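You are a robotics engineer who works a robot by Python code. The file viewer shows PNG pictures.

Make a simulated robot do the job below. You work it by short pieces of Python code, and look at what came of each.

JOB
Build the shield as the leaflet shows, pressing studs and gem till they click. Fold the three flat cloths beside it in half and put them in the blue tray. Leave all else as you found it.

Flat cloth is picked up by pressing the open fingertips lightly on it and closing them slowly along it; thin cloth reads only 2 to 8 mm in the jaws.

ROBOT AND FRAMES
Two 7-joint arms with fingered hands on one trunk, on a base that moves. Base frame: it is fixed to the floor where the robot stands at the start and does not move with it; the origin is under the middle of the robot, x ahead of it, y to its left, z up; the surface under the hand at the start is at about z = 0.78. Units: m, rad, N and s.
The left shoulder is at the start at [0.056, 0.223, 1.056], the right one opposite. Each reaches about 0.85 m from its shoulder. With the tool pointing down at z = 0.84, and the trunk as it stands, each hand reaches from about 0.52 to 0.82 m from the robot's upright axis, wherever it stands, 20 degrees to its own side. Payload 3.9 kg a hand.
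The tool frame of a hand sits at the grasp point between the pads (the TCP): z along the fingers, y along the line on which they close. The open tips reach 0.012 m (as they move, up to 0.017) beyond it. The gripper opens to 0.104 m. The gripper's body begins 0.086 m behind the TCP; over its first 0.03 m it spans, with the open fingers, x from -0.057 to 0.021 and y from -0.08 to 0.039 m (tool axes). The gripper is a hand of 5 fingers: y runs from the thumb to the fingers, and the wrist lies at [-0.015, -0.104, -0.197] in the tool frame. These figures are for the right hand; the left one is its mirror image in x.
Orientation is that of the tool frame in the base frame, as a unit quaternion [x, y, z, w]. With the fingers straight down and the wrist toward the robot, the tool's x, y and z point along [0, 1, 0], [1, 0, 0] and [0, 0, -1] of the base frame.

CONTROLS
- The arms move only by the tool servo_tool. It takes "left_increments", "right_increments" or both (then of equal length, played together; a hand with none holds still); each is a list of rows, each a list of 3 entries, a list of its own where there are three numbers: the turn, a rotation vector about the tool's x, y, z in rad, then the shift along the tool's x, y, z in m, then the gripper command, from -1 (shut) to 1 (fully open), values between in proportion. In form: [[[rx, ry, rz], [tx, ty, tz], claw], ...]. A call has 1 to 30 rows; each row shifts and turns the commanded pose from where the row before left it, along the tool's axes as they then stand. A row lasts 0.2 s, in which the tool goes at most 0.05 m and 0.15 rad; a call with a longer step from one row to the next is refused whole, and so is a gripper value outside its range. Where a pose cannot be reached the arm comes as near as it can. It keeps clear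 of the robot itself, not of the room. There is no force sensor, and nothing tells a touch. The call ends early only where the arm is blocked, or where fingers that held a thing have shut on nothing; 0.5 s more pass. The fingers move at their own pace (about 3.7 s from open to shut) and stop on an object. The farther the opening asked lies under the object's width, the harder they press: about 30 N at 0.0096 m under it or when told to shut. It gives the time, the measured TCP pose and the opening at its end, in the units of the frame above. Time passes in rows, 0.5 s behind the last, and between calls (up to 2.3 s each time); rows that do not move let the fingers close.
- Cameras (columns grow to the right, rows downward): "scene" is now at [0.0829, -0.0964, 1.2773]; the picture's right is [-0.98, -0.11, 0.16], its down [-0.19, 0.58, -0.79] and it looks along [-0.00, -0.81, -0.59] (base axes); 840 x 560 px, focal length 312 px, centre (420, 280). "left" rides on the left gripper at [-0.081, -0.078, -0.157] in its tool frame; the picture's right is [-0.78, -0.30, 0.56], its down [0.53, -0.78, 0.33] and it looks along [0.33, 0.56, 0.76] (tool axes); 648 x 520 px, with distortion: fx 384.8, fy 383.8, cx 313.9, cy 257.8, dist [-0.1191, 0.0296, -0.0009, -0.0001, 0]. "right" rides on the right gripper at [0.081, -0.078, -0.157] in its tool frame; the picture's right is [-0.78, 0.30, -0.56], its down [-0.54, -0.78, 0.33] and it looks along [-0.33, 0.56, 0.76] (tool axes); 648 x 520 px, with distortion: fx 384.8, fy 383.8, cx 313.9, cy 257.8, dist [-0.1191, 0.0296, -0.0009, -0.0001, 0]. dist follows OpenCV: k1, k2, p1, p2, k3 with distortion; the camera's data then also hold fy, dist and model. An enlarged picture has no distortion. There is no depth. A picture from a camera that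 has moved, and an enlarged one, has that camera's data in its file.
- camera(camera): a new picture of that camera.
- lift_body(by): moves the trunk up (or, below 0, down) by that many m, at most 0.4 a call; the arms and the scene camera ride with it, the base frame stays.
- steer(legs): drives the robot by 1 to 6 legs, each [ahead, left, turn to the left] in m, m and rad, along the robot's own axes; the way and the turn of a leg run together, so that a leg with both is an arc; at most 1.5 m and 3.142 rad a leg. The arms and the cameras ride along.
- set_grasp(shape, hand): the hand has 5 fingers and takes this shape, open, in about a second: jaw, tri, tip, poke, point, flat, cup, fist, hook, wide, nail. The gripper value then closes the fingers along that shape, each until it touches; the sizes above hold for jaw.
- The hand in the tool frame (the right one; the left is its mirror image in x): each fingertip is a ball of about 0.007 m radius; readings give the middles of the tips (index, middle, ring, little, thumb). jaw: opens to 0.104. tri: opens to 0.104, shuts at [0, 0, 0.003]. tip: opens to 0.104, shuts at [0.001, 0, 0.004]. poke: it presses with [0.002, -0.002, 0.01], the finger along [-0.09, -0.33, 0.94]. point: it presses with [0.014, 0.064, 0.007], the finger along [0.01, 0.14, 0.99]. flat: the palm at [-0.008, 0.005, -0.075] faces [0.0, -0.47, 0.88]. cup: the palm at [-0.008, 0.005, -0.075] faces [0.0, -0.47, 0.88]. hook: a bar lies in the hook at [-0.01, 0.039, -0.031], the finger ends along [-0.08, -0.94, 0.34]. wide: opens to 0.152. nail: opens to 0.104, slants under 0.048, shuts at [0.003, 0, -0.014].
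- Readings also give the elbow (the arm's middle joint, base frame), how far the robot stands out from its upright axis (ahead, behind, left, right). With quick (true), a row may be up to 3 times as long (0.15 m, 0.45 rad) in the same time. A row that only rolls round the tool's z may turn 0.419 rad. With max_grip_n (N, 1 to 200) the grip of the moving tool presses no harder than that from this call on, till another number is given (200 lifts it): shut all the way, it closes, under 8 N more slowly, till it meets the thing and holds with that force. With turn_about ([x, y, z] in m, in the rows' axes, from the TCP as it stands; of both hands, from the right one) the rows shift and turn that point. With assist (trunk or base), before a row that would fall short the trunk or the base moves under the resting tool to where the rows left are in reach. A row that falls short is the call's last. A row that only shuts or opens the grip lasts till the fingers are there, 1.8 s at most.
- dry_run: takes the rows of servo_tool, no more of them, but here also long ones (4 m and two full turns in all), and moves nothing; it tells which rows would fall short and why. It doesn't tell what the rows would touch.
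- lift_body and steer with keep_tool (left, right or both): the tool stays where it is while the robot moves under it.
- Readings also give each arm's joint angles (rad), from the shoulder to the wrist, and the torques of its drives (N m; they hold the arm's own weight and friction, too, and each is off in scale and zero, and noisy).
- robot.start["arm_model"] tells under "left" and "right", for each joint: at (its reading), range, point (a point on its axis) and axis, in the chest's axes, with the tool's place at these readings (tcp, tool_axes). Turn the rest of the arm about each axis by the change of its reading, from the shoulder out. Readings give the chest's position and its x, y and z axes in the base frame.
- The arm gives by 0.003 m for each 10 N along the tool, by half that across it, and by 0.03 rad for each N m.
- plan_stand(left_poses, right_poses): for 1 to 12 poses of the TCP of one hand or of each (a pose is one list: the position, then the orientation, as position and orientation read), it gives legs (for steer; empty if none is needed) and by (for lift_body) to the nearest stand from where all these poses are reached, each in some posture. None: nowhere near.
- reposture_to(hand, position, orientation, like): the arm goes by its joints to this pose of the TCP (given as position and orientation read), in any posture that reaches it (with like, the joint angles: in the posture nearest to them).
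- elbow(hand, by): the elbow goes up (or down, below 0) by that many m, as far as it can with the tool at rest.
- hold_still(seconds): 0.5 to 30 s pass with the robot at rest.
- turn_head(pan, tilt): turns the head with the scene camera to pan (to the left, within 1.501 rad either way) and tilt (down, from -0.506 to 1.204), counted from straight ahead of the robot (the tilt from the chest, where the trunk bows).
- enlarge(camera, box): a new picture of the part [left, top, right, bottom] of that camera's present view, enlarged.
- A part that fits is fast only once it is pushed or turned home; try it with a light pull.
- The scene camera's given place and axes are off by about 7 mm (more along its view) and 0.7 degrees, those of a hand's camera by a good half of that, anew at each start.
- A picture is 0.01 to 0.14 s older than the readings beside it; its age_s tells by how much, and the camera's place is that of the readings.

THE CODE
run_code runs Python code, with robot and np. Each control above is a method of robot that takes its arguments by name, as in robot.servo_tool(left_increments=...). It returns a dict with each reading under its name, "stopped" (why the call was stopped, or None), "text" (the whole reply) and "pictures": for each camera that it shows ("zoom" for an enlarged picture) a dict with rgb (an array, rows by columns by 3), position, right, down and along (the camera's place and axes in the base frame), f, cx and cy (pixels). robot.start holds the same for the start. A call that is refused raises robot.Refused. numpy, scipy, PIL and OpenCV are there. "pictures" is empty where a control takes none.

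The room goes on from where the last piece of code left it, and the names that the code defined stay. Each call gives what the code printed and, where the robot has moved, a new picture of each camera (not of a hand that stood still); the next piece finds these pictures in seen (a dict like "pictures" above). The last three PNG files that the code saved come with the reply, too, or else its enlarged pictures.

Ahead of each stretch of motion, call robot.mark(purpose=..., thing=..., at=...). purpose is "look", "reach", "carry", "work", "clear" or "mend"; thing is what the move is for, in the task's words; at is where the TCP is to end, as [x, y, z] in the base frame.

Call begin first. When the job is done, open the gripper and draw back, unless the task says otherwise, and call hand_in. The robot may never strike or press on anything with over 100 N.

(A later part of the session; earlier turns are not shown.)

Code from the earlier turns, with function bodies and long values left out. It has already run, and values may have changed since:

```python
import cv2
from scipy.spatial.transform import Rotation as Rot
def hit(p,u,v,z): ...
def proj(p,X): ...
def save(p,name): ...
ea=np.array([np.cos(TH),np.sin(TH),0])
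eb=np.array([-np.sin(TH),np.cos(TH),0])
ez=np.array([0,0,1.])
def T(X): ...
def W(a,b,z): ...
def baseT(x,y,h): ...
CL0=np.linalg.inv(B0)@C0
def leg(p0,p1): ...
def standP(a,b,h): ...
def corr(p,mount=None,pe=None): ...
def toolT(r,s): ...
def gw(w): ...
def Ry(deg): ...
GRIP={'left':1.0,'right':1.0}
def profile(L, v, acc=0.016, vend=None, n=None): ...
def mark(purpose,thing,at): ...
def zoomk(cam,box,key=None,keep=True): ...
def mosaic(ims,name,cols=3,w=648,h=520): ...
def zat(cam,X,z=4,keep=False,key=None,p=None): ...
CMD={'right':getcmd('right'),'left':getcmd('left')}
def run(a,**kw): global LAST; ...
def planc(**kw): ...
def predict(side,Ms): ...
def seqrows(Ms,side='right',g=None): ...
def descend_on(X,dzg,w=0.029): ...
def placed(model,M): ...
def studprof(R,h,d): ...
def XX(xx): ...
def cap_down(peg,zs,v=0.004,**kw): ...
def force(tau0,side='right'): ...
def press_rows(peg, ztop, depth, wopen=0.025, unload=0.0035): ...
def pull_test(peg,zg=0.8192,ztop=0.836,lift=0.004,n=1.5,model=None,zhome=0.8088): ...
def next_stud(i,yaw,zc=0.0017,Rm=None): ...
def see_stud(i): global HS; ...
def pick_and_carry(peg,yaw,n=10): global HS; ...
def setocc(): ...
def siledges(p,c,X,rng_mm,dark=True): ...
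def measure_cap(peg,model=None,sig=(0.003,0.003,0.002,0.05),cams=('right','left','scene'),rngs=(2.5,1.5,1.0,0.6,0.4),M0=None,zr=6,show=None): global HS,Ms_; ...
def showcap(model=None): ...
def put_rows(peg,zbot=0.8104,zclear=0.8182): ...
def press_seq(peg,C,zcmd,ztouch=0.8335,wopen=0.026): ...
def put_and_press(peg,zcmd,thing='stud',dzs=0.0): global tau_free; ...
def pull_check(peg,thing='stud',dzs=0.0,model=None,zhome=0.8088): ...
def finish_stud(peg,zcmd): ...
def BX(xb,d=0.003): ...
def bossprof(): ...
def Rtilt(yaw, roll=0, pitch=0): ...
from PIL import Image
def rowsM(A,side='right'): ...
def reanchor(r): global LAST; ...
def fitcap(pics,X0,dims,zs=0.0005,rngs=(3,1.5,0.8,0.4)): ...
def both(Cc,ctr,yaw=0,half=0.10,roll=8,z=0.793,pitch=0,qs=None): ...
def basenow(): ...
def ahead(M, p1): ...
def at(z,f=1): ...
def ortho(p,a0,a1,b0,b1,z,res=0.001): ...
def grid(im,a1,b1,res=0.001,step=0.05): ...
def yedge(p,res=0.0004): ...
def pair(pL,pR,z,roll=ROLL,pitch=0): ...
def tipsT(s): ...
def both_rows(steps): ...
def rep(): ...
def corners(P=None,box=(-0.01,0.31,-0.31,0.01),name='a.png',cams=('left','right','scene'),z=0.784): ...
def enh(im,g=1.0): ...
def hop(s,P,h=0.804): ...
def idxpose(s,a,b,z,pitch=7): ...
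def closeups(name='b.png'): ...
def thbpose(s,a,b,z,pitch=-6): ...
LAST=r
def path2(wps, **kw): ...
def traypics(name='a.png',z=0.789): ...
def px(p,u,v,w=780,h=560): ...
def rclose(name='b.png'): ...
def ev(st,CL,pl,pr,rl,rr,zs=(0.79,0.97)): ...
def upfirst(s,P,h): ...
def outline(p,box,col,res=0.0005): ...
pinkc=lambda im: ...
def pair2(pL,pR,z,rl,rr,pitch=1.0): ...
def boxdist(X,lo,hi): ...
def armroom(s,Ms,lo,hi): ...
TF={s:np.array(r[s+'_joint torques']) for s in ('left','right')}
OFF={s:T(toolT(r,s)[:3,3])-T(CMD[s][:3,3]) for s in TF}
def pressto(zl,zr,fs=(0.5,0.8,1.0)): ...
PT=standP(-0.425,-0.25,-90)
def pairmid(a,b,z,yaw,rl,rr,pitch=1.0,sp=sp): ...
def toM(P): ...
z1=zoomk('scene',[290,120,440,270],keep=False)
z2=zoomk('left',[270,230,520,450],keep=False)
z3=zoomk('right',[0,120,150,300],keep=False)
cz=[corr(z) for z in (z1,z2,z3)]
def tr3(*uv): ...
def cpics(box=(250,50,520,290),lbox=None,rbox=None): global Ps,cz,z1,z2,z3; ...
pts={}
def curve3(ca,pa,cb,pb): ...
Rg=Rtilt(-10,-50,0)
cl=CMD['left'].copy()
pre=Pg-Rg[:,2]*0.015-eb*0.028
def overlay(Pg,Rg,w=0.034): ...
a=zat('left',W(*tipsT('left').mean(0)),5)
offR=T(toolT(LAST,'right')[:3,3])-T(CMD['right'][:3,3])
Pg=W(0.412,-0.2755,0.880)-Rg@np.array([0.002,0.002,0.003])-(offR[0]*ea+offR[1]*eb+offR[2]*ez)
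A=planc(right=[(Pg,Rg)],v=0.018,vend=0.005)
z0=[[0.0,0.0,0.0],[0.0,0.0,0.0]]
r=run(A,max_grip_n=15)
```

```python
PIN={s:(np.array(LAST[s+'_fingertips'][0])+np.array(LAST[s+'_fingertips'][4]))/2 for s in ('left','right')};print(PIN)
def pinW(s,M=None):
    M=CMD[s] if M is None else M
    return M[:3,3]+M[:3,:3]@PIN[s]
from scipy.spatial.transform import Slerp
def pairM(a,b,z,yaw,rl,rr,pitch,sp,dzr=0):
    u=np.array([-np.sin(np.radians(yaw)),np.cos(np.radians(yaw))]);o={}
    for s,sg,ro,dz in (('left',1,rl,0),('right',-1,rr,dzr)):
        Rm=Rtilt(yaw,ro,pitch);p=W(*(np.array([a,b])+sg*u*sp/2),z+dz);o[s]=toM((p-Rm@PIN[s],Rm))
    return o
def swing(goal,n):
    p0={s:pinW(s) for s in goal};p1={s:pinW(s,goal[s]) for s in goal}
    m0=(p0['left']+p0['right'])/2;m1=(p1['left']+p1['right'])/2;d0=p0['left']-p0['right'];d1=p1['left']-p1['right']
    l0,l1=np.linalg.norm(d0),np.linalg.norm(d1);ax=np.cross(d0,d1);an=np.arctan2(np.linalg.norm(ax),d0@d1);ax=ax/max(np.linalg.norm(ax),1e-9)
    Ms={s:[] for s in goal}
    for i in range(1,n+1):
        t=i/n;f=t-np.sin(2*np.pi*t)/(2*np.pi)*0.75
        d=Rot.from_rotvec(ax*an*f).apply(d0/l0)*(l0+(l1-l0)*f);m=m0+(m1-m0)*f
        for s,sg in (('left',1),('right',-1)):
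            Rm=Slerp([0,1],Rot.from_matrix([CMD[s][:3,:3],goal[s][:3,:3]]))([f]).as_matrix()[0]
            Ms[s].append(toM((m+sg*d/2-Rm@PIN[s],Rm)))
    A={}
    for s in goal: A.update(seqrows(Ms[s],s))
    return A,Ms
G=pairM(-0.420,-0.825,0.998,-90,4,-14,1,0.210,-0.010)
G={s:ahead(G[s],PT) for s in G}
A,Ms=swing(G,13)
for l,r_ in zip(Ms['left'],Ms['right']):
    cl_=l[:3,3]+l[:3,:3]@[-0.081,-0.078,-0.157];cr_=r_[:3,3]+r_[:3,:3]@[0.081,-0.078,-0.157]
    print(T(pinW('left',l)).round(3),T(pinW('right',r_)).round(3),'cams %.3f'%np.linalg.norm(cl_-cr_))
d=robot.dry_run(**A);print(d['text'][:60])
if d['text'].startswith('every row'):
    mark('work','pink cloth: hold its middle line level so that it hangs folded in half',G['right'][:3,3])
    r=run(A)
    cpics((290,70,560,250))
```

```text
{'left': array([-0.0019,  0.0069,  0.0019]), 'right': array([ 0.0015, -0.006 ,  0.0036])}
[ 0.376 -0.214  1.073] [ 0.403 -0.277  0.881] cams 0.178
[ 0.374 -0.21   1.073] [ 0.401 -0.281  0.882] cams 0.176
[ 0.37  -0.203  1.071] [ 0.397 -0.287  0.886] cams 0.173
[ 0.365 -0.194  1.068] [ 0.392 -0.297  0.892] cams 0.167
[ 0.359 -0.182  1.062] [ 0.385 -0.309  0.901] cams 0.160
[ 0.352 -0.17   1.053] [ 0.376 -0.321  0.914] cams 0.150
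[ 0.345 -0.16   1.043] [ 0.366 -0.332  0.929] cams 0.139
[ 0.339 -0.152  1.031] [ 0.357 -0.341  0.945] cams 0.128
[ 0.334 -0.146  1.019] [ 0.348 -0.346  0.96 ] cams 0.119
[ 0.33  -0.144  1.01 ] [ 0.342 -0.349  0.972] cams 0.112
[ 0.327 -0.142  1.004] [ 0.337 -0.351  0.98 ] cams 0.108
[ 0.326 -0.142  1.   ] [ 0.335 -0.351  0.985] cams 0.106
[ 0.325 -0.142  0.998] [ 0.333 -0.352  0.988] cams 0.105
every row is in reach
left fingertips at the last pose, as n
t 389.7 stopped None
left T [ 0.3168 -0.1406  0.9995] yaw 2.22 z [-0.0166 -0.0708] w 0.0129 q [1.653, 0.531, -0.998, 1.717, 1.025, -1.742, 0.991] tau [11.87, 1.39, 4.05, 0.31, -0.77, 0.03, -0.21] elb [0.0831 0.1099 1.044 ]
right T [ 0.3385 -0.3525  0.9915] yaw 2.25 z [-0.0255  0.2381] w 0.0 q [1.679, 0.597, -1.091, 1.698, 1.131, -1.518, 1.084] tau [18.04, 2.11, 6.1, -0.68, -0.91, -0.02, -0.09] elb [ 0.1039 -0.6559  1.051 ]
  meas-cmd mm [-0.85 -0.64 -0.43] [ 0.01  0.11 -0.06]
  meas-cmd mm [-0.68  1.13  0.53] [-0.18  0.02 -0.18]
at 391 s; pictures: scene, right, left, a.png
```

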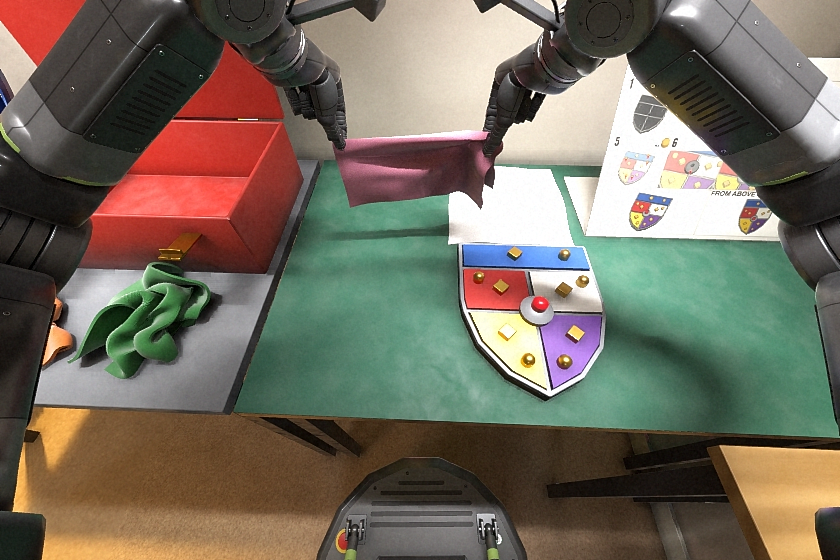

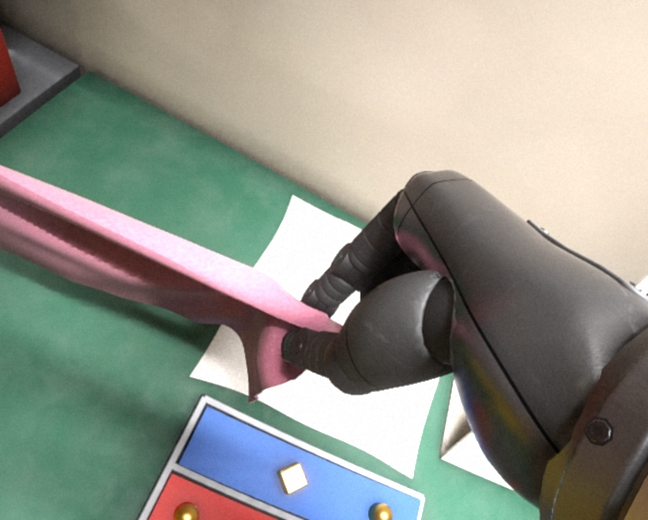

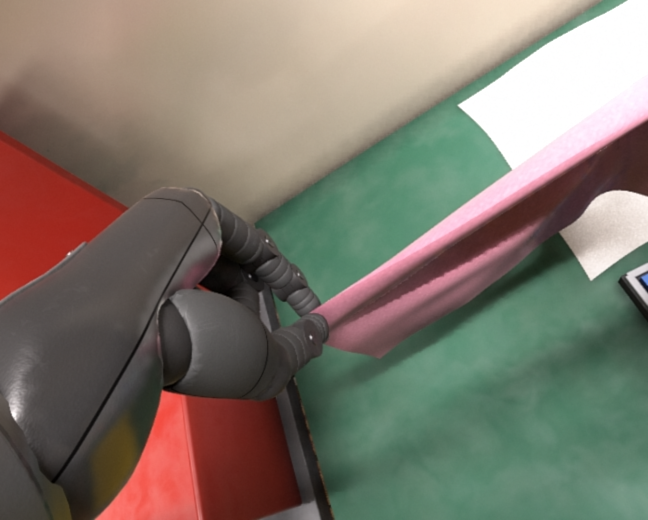

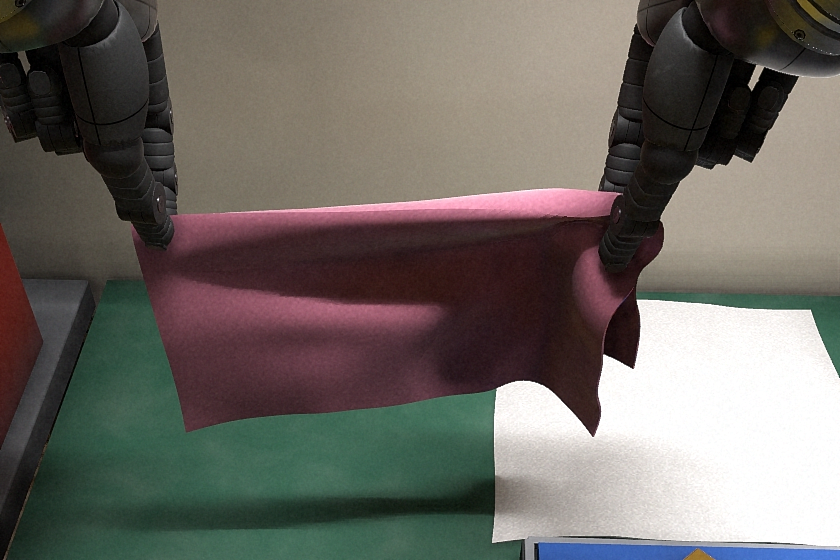

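```python
mark('carry','folded pink cloth to the blue tray',W(-0.42,-0.825,0.995))
lg=leg(basenow(),PT);print(lg)
r=robot.steer(legs=[lg]);reanchor(r)
for s in ('left','right'): print(s,np.linalg.norm(np.diff(tipsT(s),axis=0)),T(pinW(s)))
cpics((290,70,560,250))
```

```text
[-0.16377335382102884, -0.11884570946697845, -1.6111355309337907]
base [-0.4261 -0.2502] h -90.9 stopped None chest z 1.062
left [-0.3219 -0.8215  0.9993] meas-cmd [ 0.2  0.4 -0.1]
right [-0.535  -0.8323  0.9913] meas-cmd [ 0.2 -0.2  0.2]
left 0.013274034804836039 [-0.3242 -0.8287  0.9975]
right 0.014616771189287997 [-0.5328 -0.8261  0.9881]
at 396 s; pictures: scene, right, left, a.png
```

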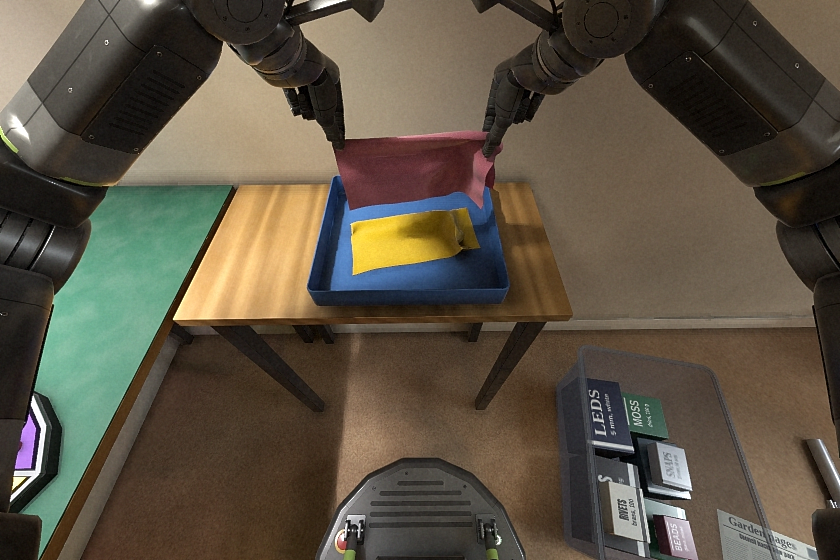

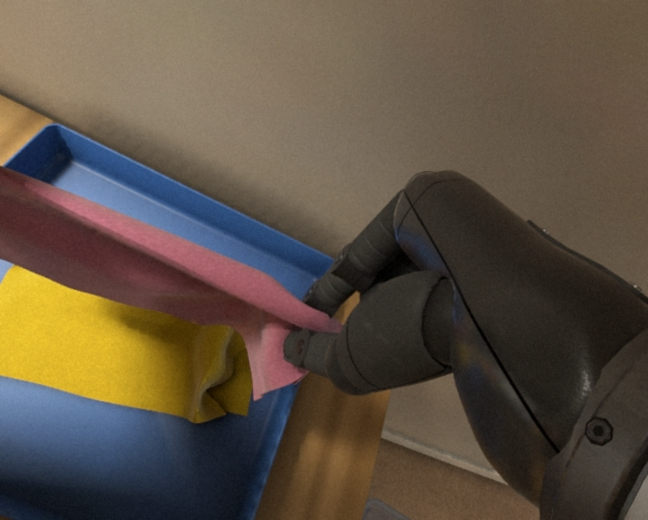

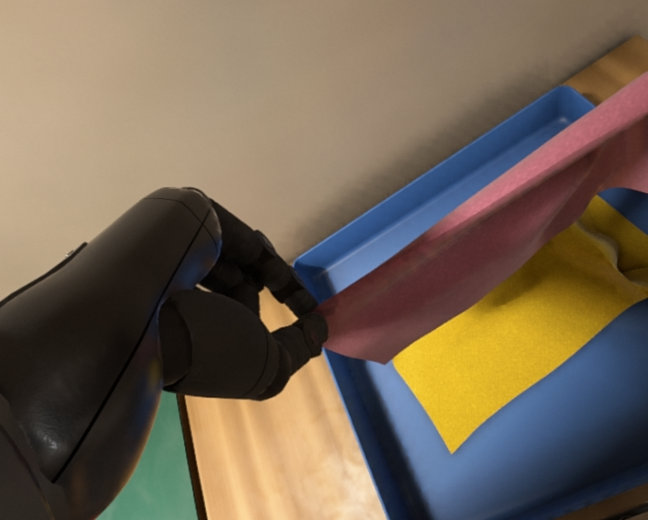

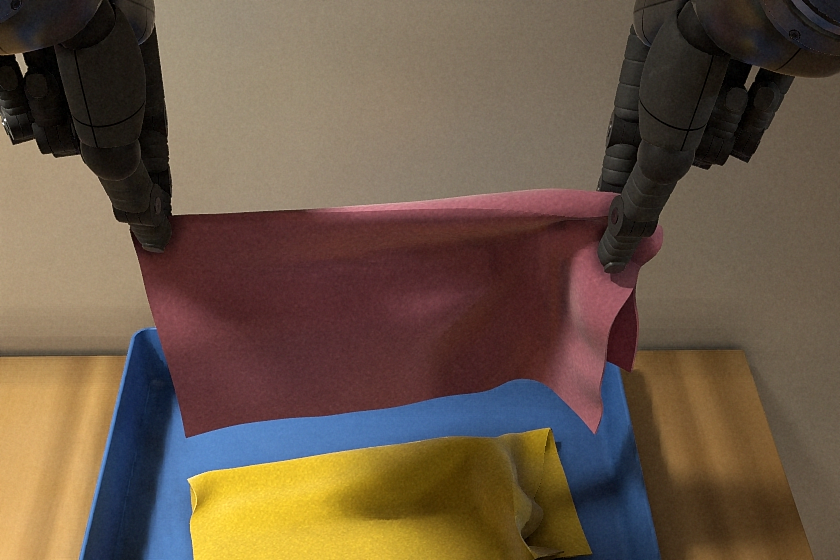

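```python
print('NR',tr3((597,434),None,(255,400)))
print('NL',tr3((186,437),(387,364),None))
print('bump',tr3((527,379),(610,187),(228,325)))
for z in (0.87,0.88,0.89,0.90,0.91): print(z,T(hit(cz[0],634,372,z)).round(3),T(hit(cz[0],663,232,z+0.11)).round(3))
sc=seen['scene'];sc['cam']='scene';sc['key']='x'
c=corr(sc)
print('yellow',[T(hit(c,u,v,0.79))[:2].round(3).tolist() for u,v in ((354,275),(351,222),(466,207),(480,247),(459,254))])
print('tray rim',[T(hit(c,u,v,0.833))[:2].round(3).tolist() for u,v in ((307,290),(510,288),(333,177))])
```

```text
NR (array([-0.5398, -0.8077,  0.8888]), [[-0.1, 0.0], [0.1, 0.0]])
NL (array([-0.3154, -0.8219,  0.8774]), [[2.4, 0.3], [-1.5, 0.8]])
bump (array([-0.5041, -0.8438,  0.9001]), [[0.2, -4.5], [-5.2, 3.4], [3.0, 4.5]])
0.87 [-0.575 -0.882  0.87 ] [-0.563 -0.85   0.98 ]
0.88 [-0.571 -0.87   0.88 ] [-0.558 -0.834  0.99 ]
0.89 [-0.567 -0.857  0.89 ] [-0.553 -0.818  1.   ]
0.9 [-0.564 -0.845  0.9  ] [-0.548 -0.802  1.01 ]
0.91 [-0.56  -0.832  0.91 ] [-0.543 -0.785  1.02 ]
yellow [[-0.314, -0.747], [-0.293, -0.884], [-0.537, -0.925], [-0.552, -0.81], [-0.51, -0.794]]
tray rim [[-0.252, -0.687], [-0.578, -0.685], [-0.253, -0.976]]
at 396 s; pictures: none, as the robot has not moved
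```

```python
WPS=[(-0.414,-0.905,0.965,-87,5,-8,0,0.216,-0.016),(-0.412,-0.920,0.922,-86,5,-7,0,0.217,-0.018),(-0.412,-0.874,0.902,-86,5,-7,-3,0.217,-0.017),(-0.412,-0.833,0.858,-85,5,-7,-7,0.217,-0.010),(-0.412,-0.800,0.823,-84,5,-7,-10,0.217,-0.003),(-0.412,-0.783,0.807,-83.5,5,-7,-12,0.217,0.001)]
def layplan(WPS,v=0.018,vend=0.006):
    from scipy.interpolate import PchipInterpolator
    pl,pr=T(pinW('left')),T(pinW('right'));d=pl-pr
    def ang(s):
        yaw=np.degrees(np.arctan2(CMD[s][:3,1]@eb,CMD[s][:3,1]@ea));rv=np.degrees(Rot.from_matrix(Ry(yaw).T@CMD[s][:3,:3]).as_rotvec());return -rv[1],rv[0]
    w0=[(pl[0]+pr[0])/2,(pl[1]+pr[1])/2,pl[2],np.degrees(np.arctan2(d[1],d[0]))-90,ang('left')[0],ang('right')[0],ang('left')[1],np.linalg.norm(d[:2]),pr[2]-pl[2]]
    Wp=np.array([w0]+[list(w) for w in WPS]);S=np.r_[0,np.cumsum(np.linalg.norm(np.diff(Wp[:,:3],axis=0),axis=1))];f=PchipInterpolator(S,Wp)
    ss=profile(S[-1],v,n=None,vend=vend);Gs=[pairM(*f(s)) for s in ss];A={}
    for s in ('left','right'): A.update(seqrows([g[s] for g in Gs],s))
    print(np.round(w0,3),len(ss));return A,Gs
A,Gs=layplan(WPS)
print([np.round(A[s+'_increments'][0][0],3) for s in ('left','right')],[np.round(A[s+'_increments'][0][1],3) for s in ('left','right')])
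d=robot.dry_run(**A);print(d['text'][:200])
for s in ('left','right'): predict(s,[g[s] for g in Gs][3::4]+[Gs[-1][s]])
print(T(np.array(LAST['left_elbow'])),T(np.array(LAST['right_elbow'])))
```

```text
[ -0.429  -0.827   0.997 -90.699   3.916 -13.773   1.112   0.209  -0.009] 19
[array([-0.007, -0.006, -0.016]), array([ 0.001, -0.025, -0.017])] [array([0.005, 0.017, 0.001]), array([0.002, 0.02 , 0.003])]
every row is in reach
left fingertips at the last pose, as now bent (base frame): [[-0.284, -0.902, 0.808], [-0.263, -0.878, 0.862], [-0.246, -0.878, 0.867], [-0.233, -0.878, 0.871], [-0.282, -0.889, 
pred [ 1.69  0.52 -1.13  1.51  1.   -1.55  0.94] err 0.0000 margin 0.45 elbow [-0.061 -0.606  1.051] wrist [-0.279 -0.777  1.173]
pred [ 1.63  0.53 -1.22  1.46  0.96 -1.42  0.97] err 0.0000 margin 0.59 elbow [-0.06  -0.604  1.033] wrist [-0.277 -0.798  1.117]
pred [ 1.57  0.67 -1.29  1.82  0.84 -1.43  1.22] err 0.0000 margin 0.58 elbow [-0.019 -0.578  1.017] wrist [-0.279 -0.721  1.075]
pred [ 1.46  0.75 -1.4   2.06  0.61 -1.44  1.45] err 0.0000 margin 0.45 elbow [ 0.001 -0.558  0.991] wrist [-0.285 -0.658  1.012]
pred [ 1.38  0.77 -1.46  2.18  0.44 -1.49  1.57] err 0.0000 margin 0.34 elbow [ 0.006 -0.548  0.972] wrist [-0.288 -0.618  0.977]
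pred [ 1.71  0.45 -1.2   1.37  1.09 -1.37  0.86] err 0.0000 margin 0.63 elbow [-0.781 -0.606  1.056] wrist [-0.574 -0.803  1.157]
pred [ 1.64  0.4  -1.27  1.25  1.05 -1.24  0.79] err 0.0000 margin 0.77 elbow [-0.766 -0.611  1.034] wrist [-0.568 -0.831  1.099]
pred [ 1.56  0.57 -1.32  1.65  0.89 -1.24  1.05] err 0.0000 margin 0.77 elbow [-0.815 -0.585  1.012] wrist [-0.569 -0.755  1.061]
pred [ 1.45  0.67 -1.37  1.88  0.69 -1.2   1.21] err 0.0000 margin 0.63 elbow [-0.842 -0.562  0.986] wrist [-0.572 -0.699  1.009]
pred [ 1.37  0.72 -1.39  2.    0.54 -1.2   1.3 ] err 0.0000 margin 0.51 elbow [-0.854 -0.546  0.968] wrist [-0.575 -0.663  0.98 ]
[-0.0587 -0.6011  1.044 ] [-0.8251 -0.5818  1.051 ]
at 396 s; pictures: scene
```

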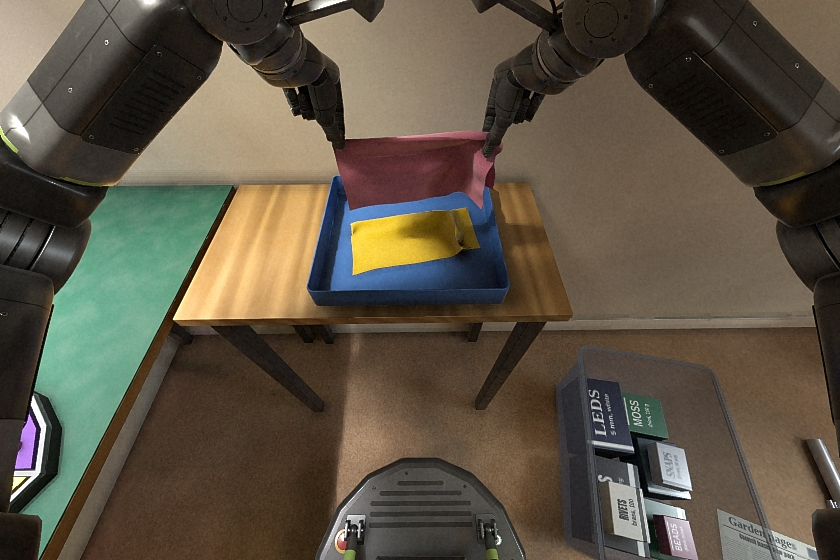

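```python
mark('carry','folded pink cloth: lay it in the blue tray',Gs[-1]['right'][:3,3])
r=run(A)
for s in ('left','right'): print(s,np.linalg.norm(np.diff(tipsT(s),axis=0)),T(pinW(s)))
cpics((300,170,520,317))
```

```text
t 400.1 stopped None
left T [-0.3025 -0.7628  0.8077] yaw -83.00 z [-0.0695 -0.2118] w 0.0129 q [1.176, 0.744, -1.216, 2.182, 0.382, -1.543, 1.414] tau [9.17, 1.8, 3.72, 1.51, -0.68, -0.18, -0.27] elb [ 0.0001 -0.5304  0.928 ]
right T [-0.5191 -0.8011  0.8131] yaw -84.18 z [ 0.1402 -0.1919] w 0.0 q [1.304, 0.695, -1.299, 2.002, 0.525, -1.239, 1.243] tau [16.03, 3.11, 6.37, 0.67, -0.94, -0.14, -0.11] elb [-0.8492 -0.5437  0.951 ]
  meas-cmd mm [0.5  0.61 0.39] [ 0.36  0.29 -0.11]
  meas-cmd mm [ 2.2  -0.48  0.6 ] [0.09 0.19 0.02]
left 0.013274034804836132 [-0.3042 -0.7707  0.807 ]
right 0.013453995689013827 [-0.5198 -0.7953  0.808 ]
at 400 s; pictures: scene, right, left, a.png
```

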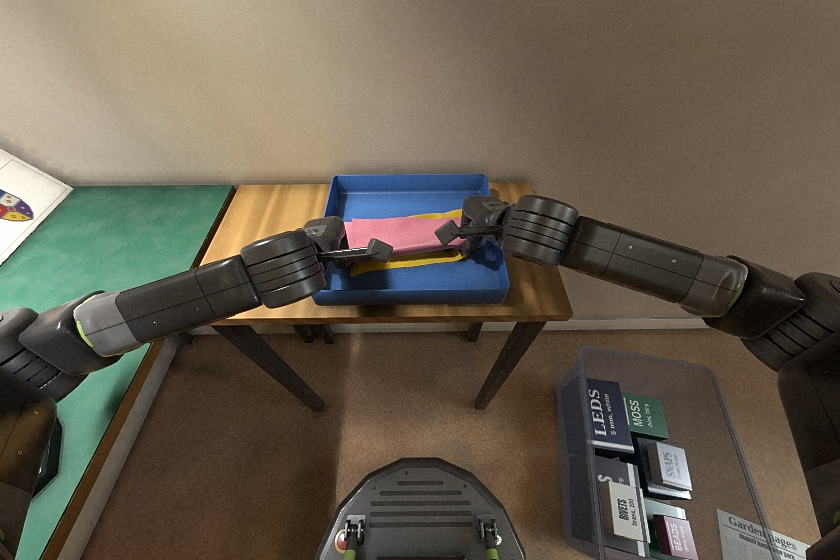

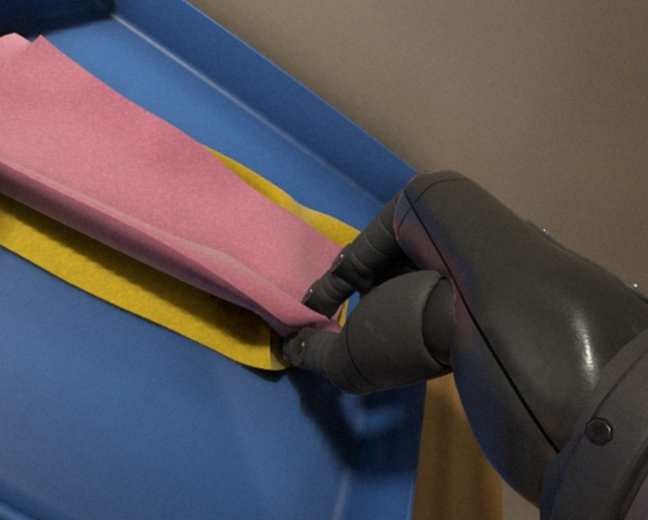

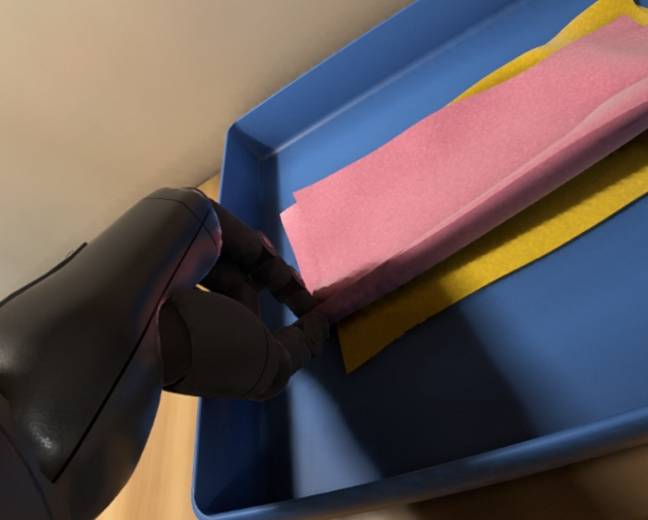

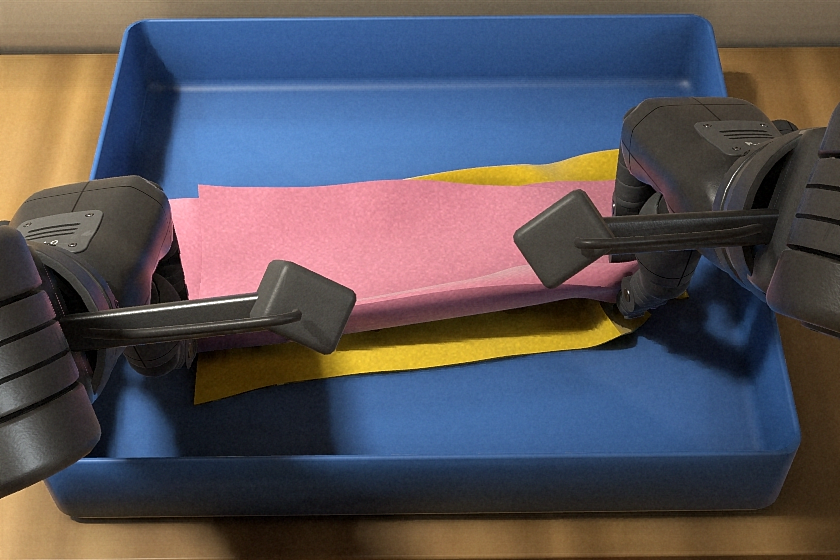

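```python
mark('clear','pink cloth: let go in the tray',CMD['right'][:3,3]+np.array([0,0,0.08]))
g=gw(0.040)
st=[(0.001,0.001),(0.003,0.002),(0.006,0.004),(0.009,0.006),(0.012,0.009),(0.017,0.014),(0.022,0.025),(0.025,0.042),(0.026,0.062),(0.026,0.078),(0.026,0.085)]
A=both_rows([((0,db*0.7,dz),(0,db,dz),g) for db,dz in st])
r=run(A)
cpics((300,170,520,317))
```

```text
t 403.6 stopped None
left T [-0.3034 -0.7449  0.8922] yaw -83.02 z [-0.0676 -0.2114] w 0.0405 q [1.33, 0.723, -1.098, 2.276, 0.595, -1.742, 1.388] tau [9.67, 0.39, 3.52, 1.18, -0.68, 0.34, -0.12] elb [-0.0052 -0.5514  0.964 ]
right T [-0.5209 -0.7752  0.8979] yaw -84.33 z [ 0.1442 -0.193 ] w 0.0414 q [1.457, 0.717, -1.213, 2.128, 0.719, -1.412, 1.239] tau [14.83, 1.81, 6.3, 0.58, -0.81, 0.43, 0.03] elb [-0.8557 -0.5523  0.993 ]
  meas-cmd mm [-0.34  0.36 -0.11] [ 0.35  0.17 -0.1 ]
  meas-cmd mm [ 0.35 -0.61  0.4 ] [-0.04 -0.04 -0.07]
at 404 s; pictures: scene, right, left, a.png
```

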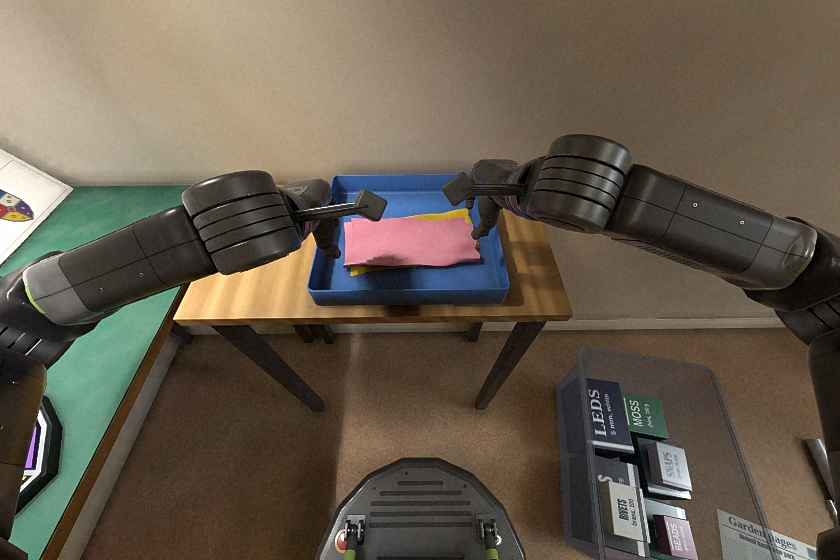

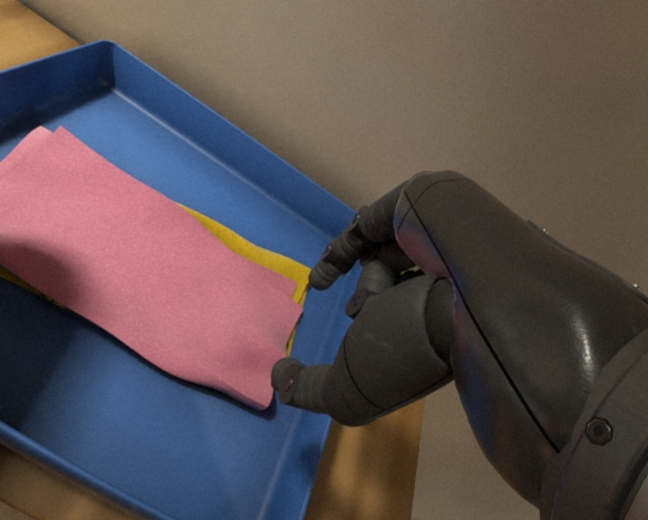

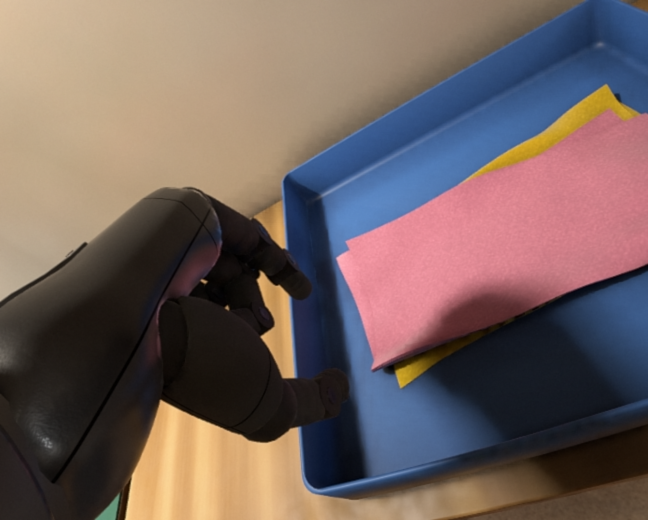

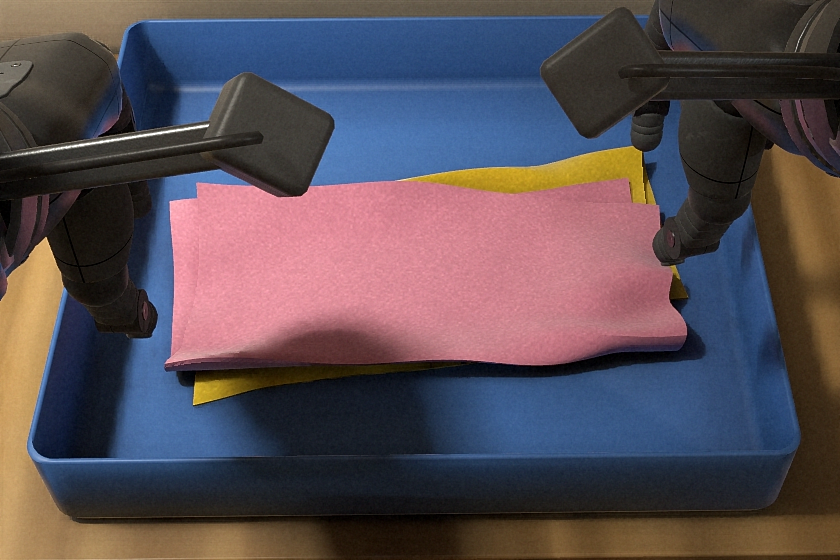

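```python
for n,uv in dict(TL=((197,183),(346,242),(61,127)),BL=((170,201),(336,258),(41,126)),TR=((659,205),None,(303,308)),BR=((629,180),(609,110),(297,281)),FL=((165,367),(372,370),None),FR=((684,343),None,(266,408))).items():
    print(n,*tr3(*uv))
zl=zoomk('left',[320,200,560,392],keep=False);zr=zoomk('right',[130,220,370,412],keep=False)
mosaic([enh(zl['rgb'],0.8),enh(zr['rgb'],0.8)],'a.png',2)
```

```text
TL [-0.2982 -0.8768  0.8071] [[0.3, 0.6], [-0.5, -0.5], [-0.2, 0.4]]
BL [-0.2825 -0.8731  0.7984] [[0.0, -0.0], [-0.4, -0.5], [-0.3, 0.7]]
TR [-0.546  -0.8746  0.789 ] [[0.4, -0.2], [-0.2, -0.1]]
BR [-0.5305 -0.8917  0.7926] [[-0.5, -1.7], [-1.2, -1.2], [-0.7, 2.4]]
FL [-0.2946 -0.7591  0.8003] [[0.5, 0.3], [-0.4, -0.0]]
FR [-0.5469 -0.7742  0.7947] [[2.4, -0.7], [-1.7, -0.5]]
at 404 s; pictures: a.png
```

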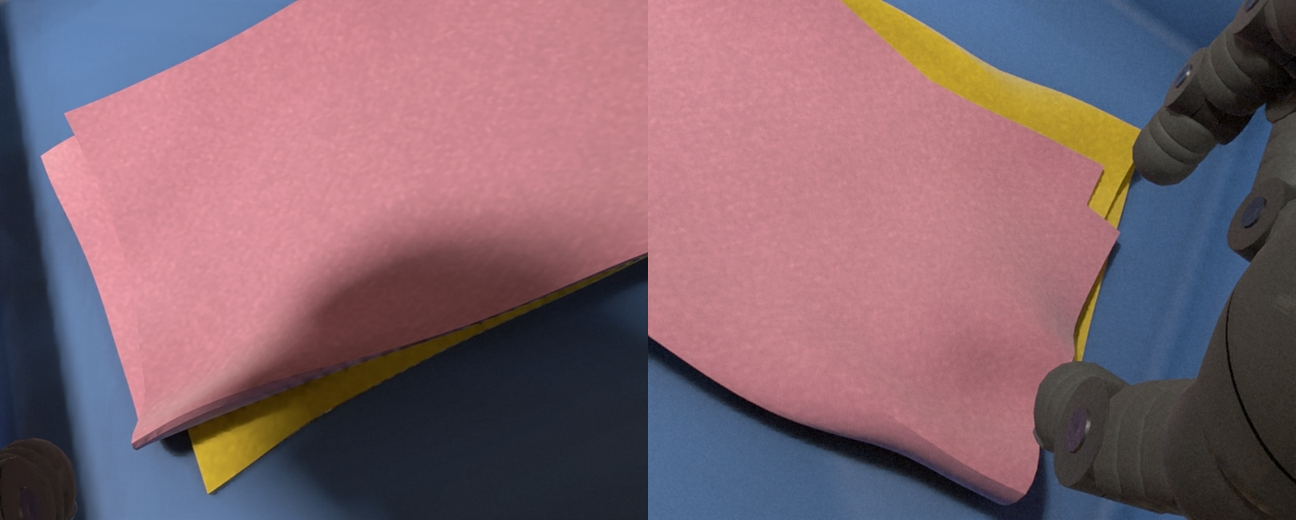

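```python
PW=standP(-0.248,-0.32,-1)
print(ev((-0.248,-0.32,-1),CL0,(0.455,-0.245),(0.455,-0.465),6,-5) if 0 else '')
lg=leg(basenow(),PW);print(lg)
# sweep check of hands and elbows along the arc
p0=basenow()
for f in (0.25,0.5,0.65,0.8,1.0):
    th=lg[2]*f;V=np.array([[np.sin(th),-(1-np.cos(th))],[1-np.cos(th),np.sin(th)]])/lg[2];dd=np.array([[np.cos(p0[2]),-np.sin(p0[2])],[np.sin(p0[2]),np.cos(p0[2])]])@V@np.array(lg[:2])
    B=baseT(p0[0]+dd[0],p0[1]+dd[1],p0[2]+th)@np.linalg.inv(baseT(*p0))
    print(f,T(B@np.r_[p0[0],p0[1],0,1][:,None])[...,:2] if 0 else T((B@np.r_[p0[0],p0[1],0,1])[:3])[:2].round(3),[T((B@np.r_[x,1])[:3]).round(2).tolist() for x in (CMD['left'][:3,3],CMD['right'][:3,3],LAST['left_elbow'],LAST['right_elbow'])])
mark('reach','white cloth',W(0.455,-0.326,0.80))
r=robot.steer(legs=[lg]);reanchor(r)
P=corners(box=(0.28,0.62,-0.63,-0.27))
```

```text
[0.19313741856465497, 0.08833297702991193, 1.5692075033411625]
0.25 [-0.396 -0.294] [[-0.09, -0.7, 0.89], [-0.28, -0.81, 0.9], [0.11, -0.41, 0.96], [-0.68, -0.74, 0.99]]
0.5 [-0.351 -0.322] [[0.09, -0.59, 0.89], [-0.05, -0.76, 0.9], [0.16, -0.24, 0.96], [-0.44, -0.84, 0.99]]
0.65 [-0.321 -0.33 ] [[0.17, -0.48, 0.89], [0.08, -0.69, 0.9], [0.16, -0.13, 0.96], [-0.29, -0.85, 0.99]]
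0.8 [-0.289 -0.331] [[0.22, -0.37, 0.89], [0.18, -0.58, 0.9], [0.13, -0.02, 0.96], [-0.14, -0.83, 0.99]]
1.0 [-0.248 -0.32 ] [[0.25, -0.2, 0.89], [0.28, -0.42, 0.9], [0.05, 0.1, 0.96], [0.05, -0.75, 0.99]]
base [-0.2493 -0.3222] h -1.1 stopped None chest z 1.0619
left [ 0.2479 -0.2     0.8921] meas-cmd [ 0.2 -0.5 -0.3]
right [ 0.276  -0.4184  0.8972] meas-cmd [-0.1 -0.7 -0.1]
at 408 s; pictures: scene, right, left, a.png
```

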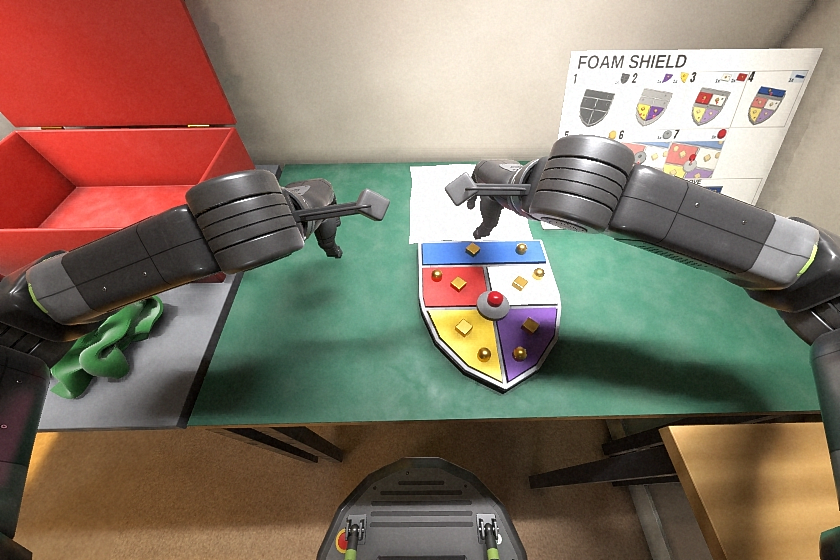

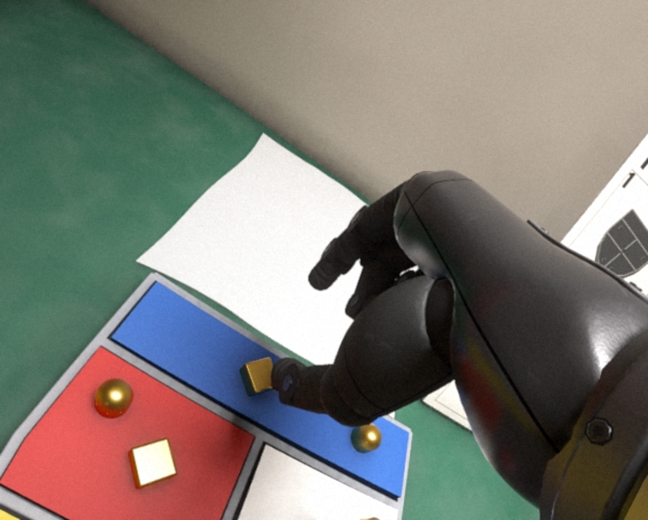

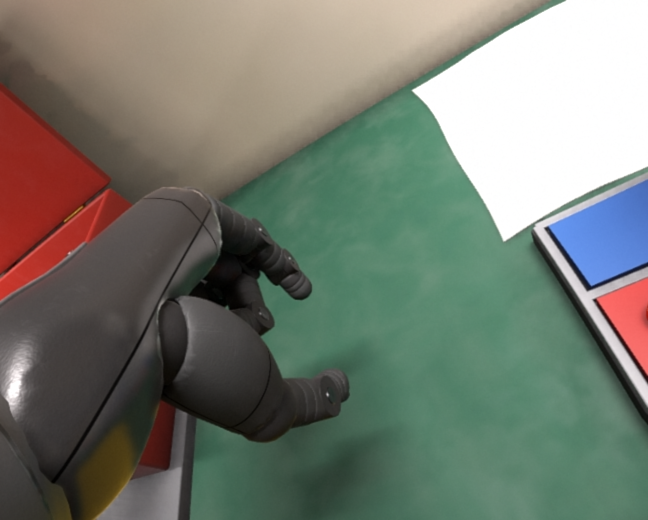

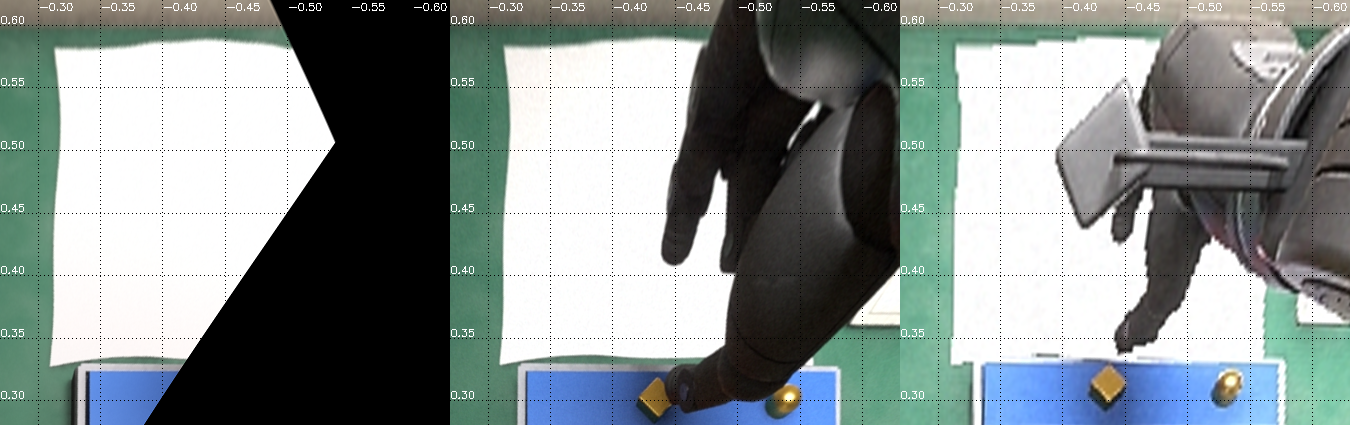

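```python
print(TF,OFF)
def camsep(A):
    Ls=rowsM(A,'left') if 'left_increments' in A else None;Rs=rowsM(A,'right') if 'right_increments' in A else None
    n=len(Ls or Rs);Ls=Ls or [CMD['left']]*n;Rs=Rs or [CMD['right']]*n
    kp=np.array([[0.081,-0.078,-0.157],[0.04,-0.085,-0.16],[0,0.03,-0.01],[0,-0.03,-0.01],[0,0.03,-0.08],[0,-0.04,-0.1],[-0.015,-0.104,-0.197]]);rad=np.array([0.025,0.01,0.015,0.015,0.025,0.04,0.055])
    o=[]
    for l,r_ in zip(Ls,Rs):
        a=(kp*[-1,1,1])@l[:3,:3].T+l[:3,3];b=kp@r_[:3,:3].T+r_[:3,3]
        o.append((np.linalg.norm(a[:,None]-b[None],axis=2)-rad[:,None]-rad[None]).min())
    return np.round(o,3)
HL=(W(0.4555,-0.3285,0.800),Rtilt(0,2,1))
A=planc(left=[(W(0.40,-0.285,0.865),Rtilt(1,3,-2)),(W(0.4555,-0.3285,0.825),HL[1]),HL],right=[(W(0.275,-0.535,0.905),Rtilt(0,-5,-4))],v=0.032,blend=0.02,vend=0.006)
print(len(A['left_increments']),camsep(A))
d=robot.dry_run(**A);print(d['text'][:100])
predict('left',rowsM(A,'left')[3::3]);predict('right',rowsM(A,'right')[-1:])
```

```text
{'left': array([13.38,  0.16,  3.46,  2.69, -0.25,  0.77, -0.08]), 'right': array([20.  , -0.97,  4.48,  3.12, -0.6 ,  0.58,  0.01])} {'left': array([ 0.0003,  0.0001, -0.0002]), 'right': array([-0.0004, -0.0006, -0.001 ])}
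11 [0.038 0.04  0.049 0.064 0.083 0.096 0.094 0.096 0.102 0.109 0.112]
every row is in reach
left fingertips at the last pose, as now bent (base frame): [[0.606, -0.741, 0
pred [ 1.46  0.51 -1.21  1.8   0.69 -1.54  1.23] err 0.0000 margin 0.46 elbow [0.103 0.041 0.983] wrist [ 0.214 -0.23   1.06 ]
pred [ 1.53  0.28 -1.27  1.31  0.77 -1.36  1.04] err 0.0000 margin 0.64 elbow [ 0.13  -0.032  0.998] wrist [ 0.306 -0.274  1.048]
pred [ 1.52  0.08 -1.31  0.92  0.79 -1.19  0.91] err 0.0000 margin 0.48 elbow [ 0.136 -0.097  0.992] wrist [ 0.355 -0.307  1.004]
pred [ 1.51  0.99 -1.18  2.07  0.99 -1.37  1.06] err 0.0000 margin 0.44 elbow [-0.009 -0.81   1.021] wrist [ 0.157 -0.567  1.092]
at 408 s; pictures: scene
```

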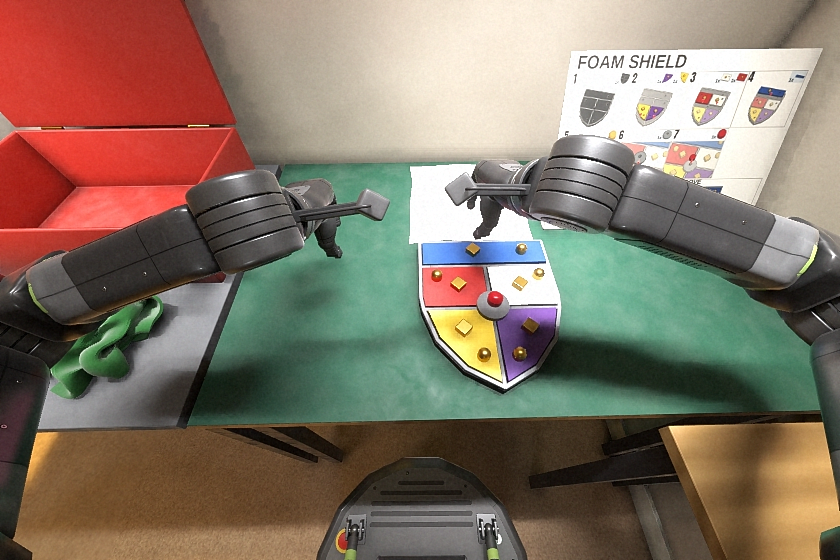

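```python
A=planc(left=[(W(0.40,-0.285,0.865),Rtilt(1,3,-2)),(W(0.4555,-0.3285,0.825),HL[1]),HL],right=[(W(0.295,-0.505,0.90),Rtilt(0,-5,-3))],v=0.032,blend=0.02,vend=0.006)
cs=camsep(A);print(cs)
if cs.min()>0.025:
    mark('reach','white cloth: left end of its middle line',HL[0])
    r=run(A)
    TF['left']=np.array(r['left_joint torques']);OFF['left']=toolT(r,'left')[:3,3]-CMD['left'][:3,3]
    print(tipsT('left'),r['left_fingertips'])
    P=corners(box=(0.30,0.62,-0.62,-0.27))
```

```text
[0.037 0.034 0.039 0.05  0.066 0.079 0.072 0.067 0.069 0.073 0.075]
t 411.4 stopped None
left T [ 0.4558 -0.3284  0.7998] yaw 0.01 z [-0.0187 -0.0334] w 0.0405 q [1.45, 0.065, -1.171, 0.927, 0.675, -1.234, 0.86] tau [14.71, -1.04, 2.97, 2.42, -0.42, 0.5, -0.17] elb [ 0.1297 -0.1026  0.973 ]
right T [ 0.2948 -0.505   0.8997] yaw 0.06 z [0.051  0.0862] w 0.0414 q [1.487, 0.848, -1.148, 1.991, 0.948, -1.433, 1.059] tau [15.27, 2.0, 6.22, 0.3, -0.62, 0.44, -0.01] elb [ 0.0225 -0.7824  1.009 ]
  meas-cmd mm [ 0.26  0.1  -0.2 ] [0.11 0.04 0.03]
  meas-cmd mm [-0.23  0.03 -0.3 ] [-0.04  0.08  0.19]
[[ 0.4829 -0.3287  0.7951]
 [ 0.4281 -0.329   0.7973]] [[-0.0002, 0.0272, 0.0042], [0.009, -0.0037, -0.0476], [0.0251, -0.0069, -0.0558], [0.0364, -0.0081, -0.0613], [-0.0005, -0.0276, 0.003]]
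at 411 s; pictures: scene, right, left, a.png
```

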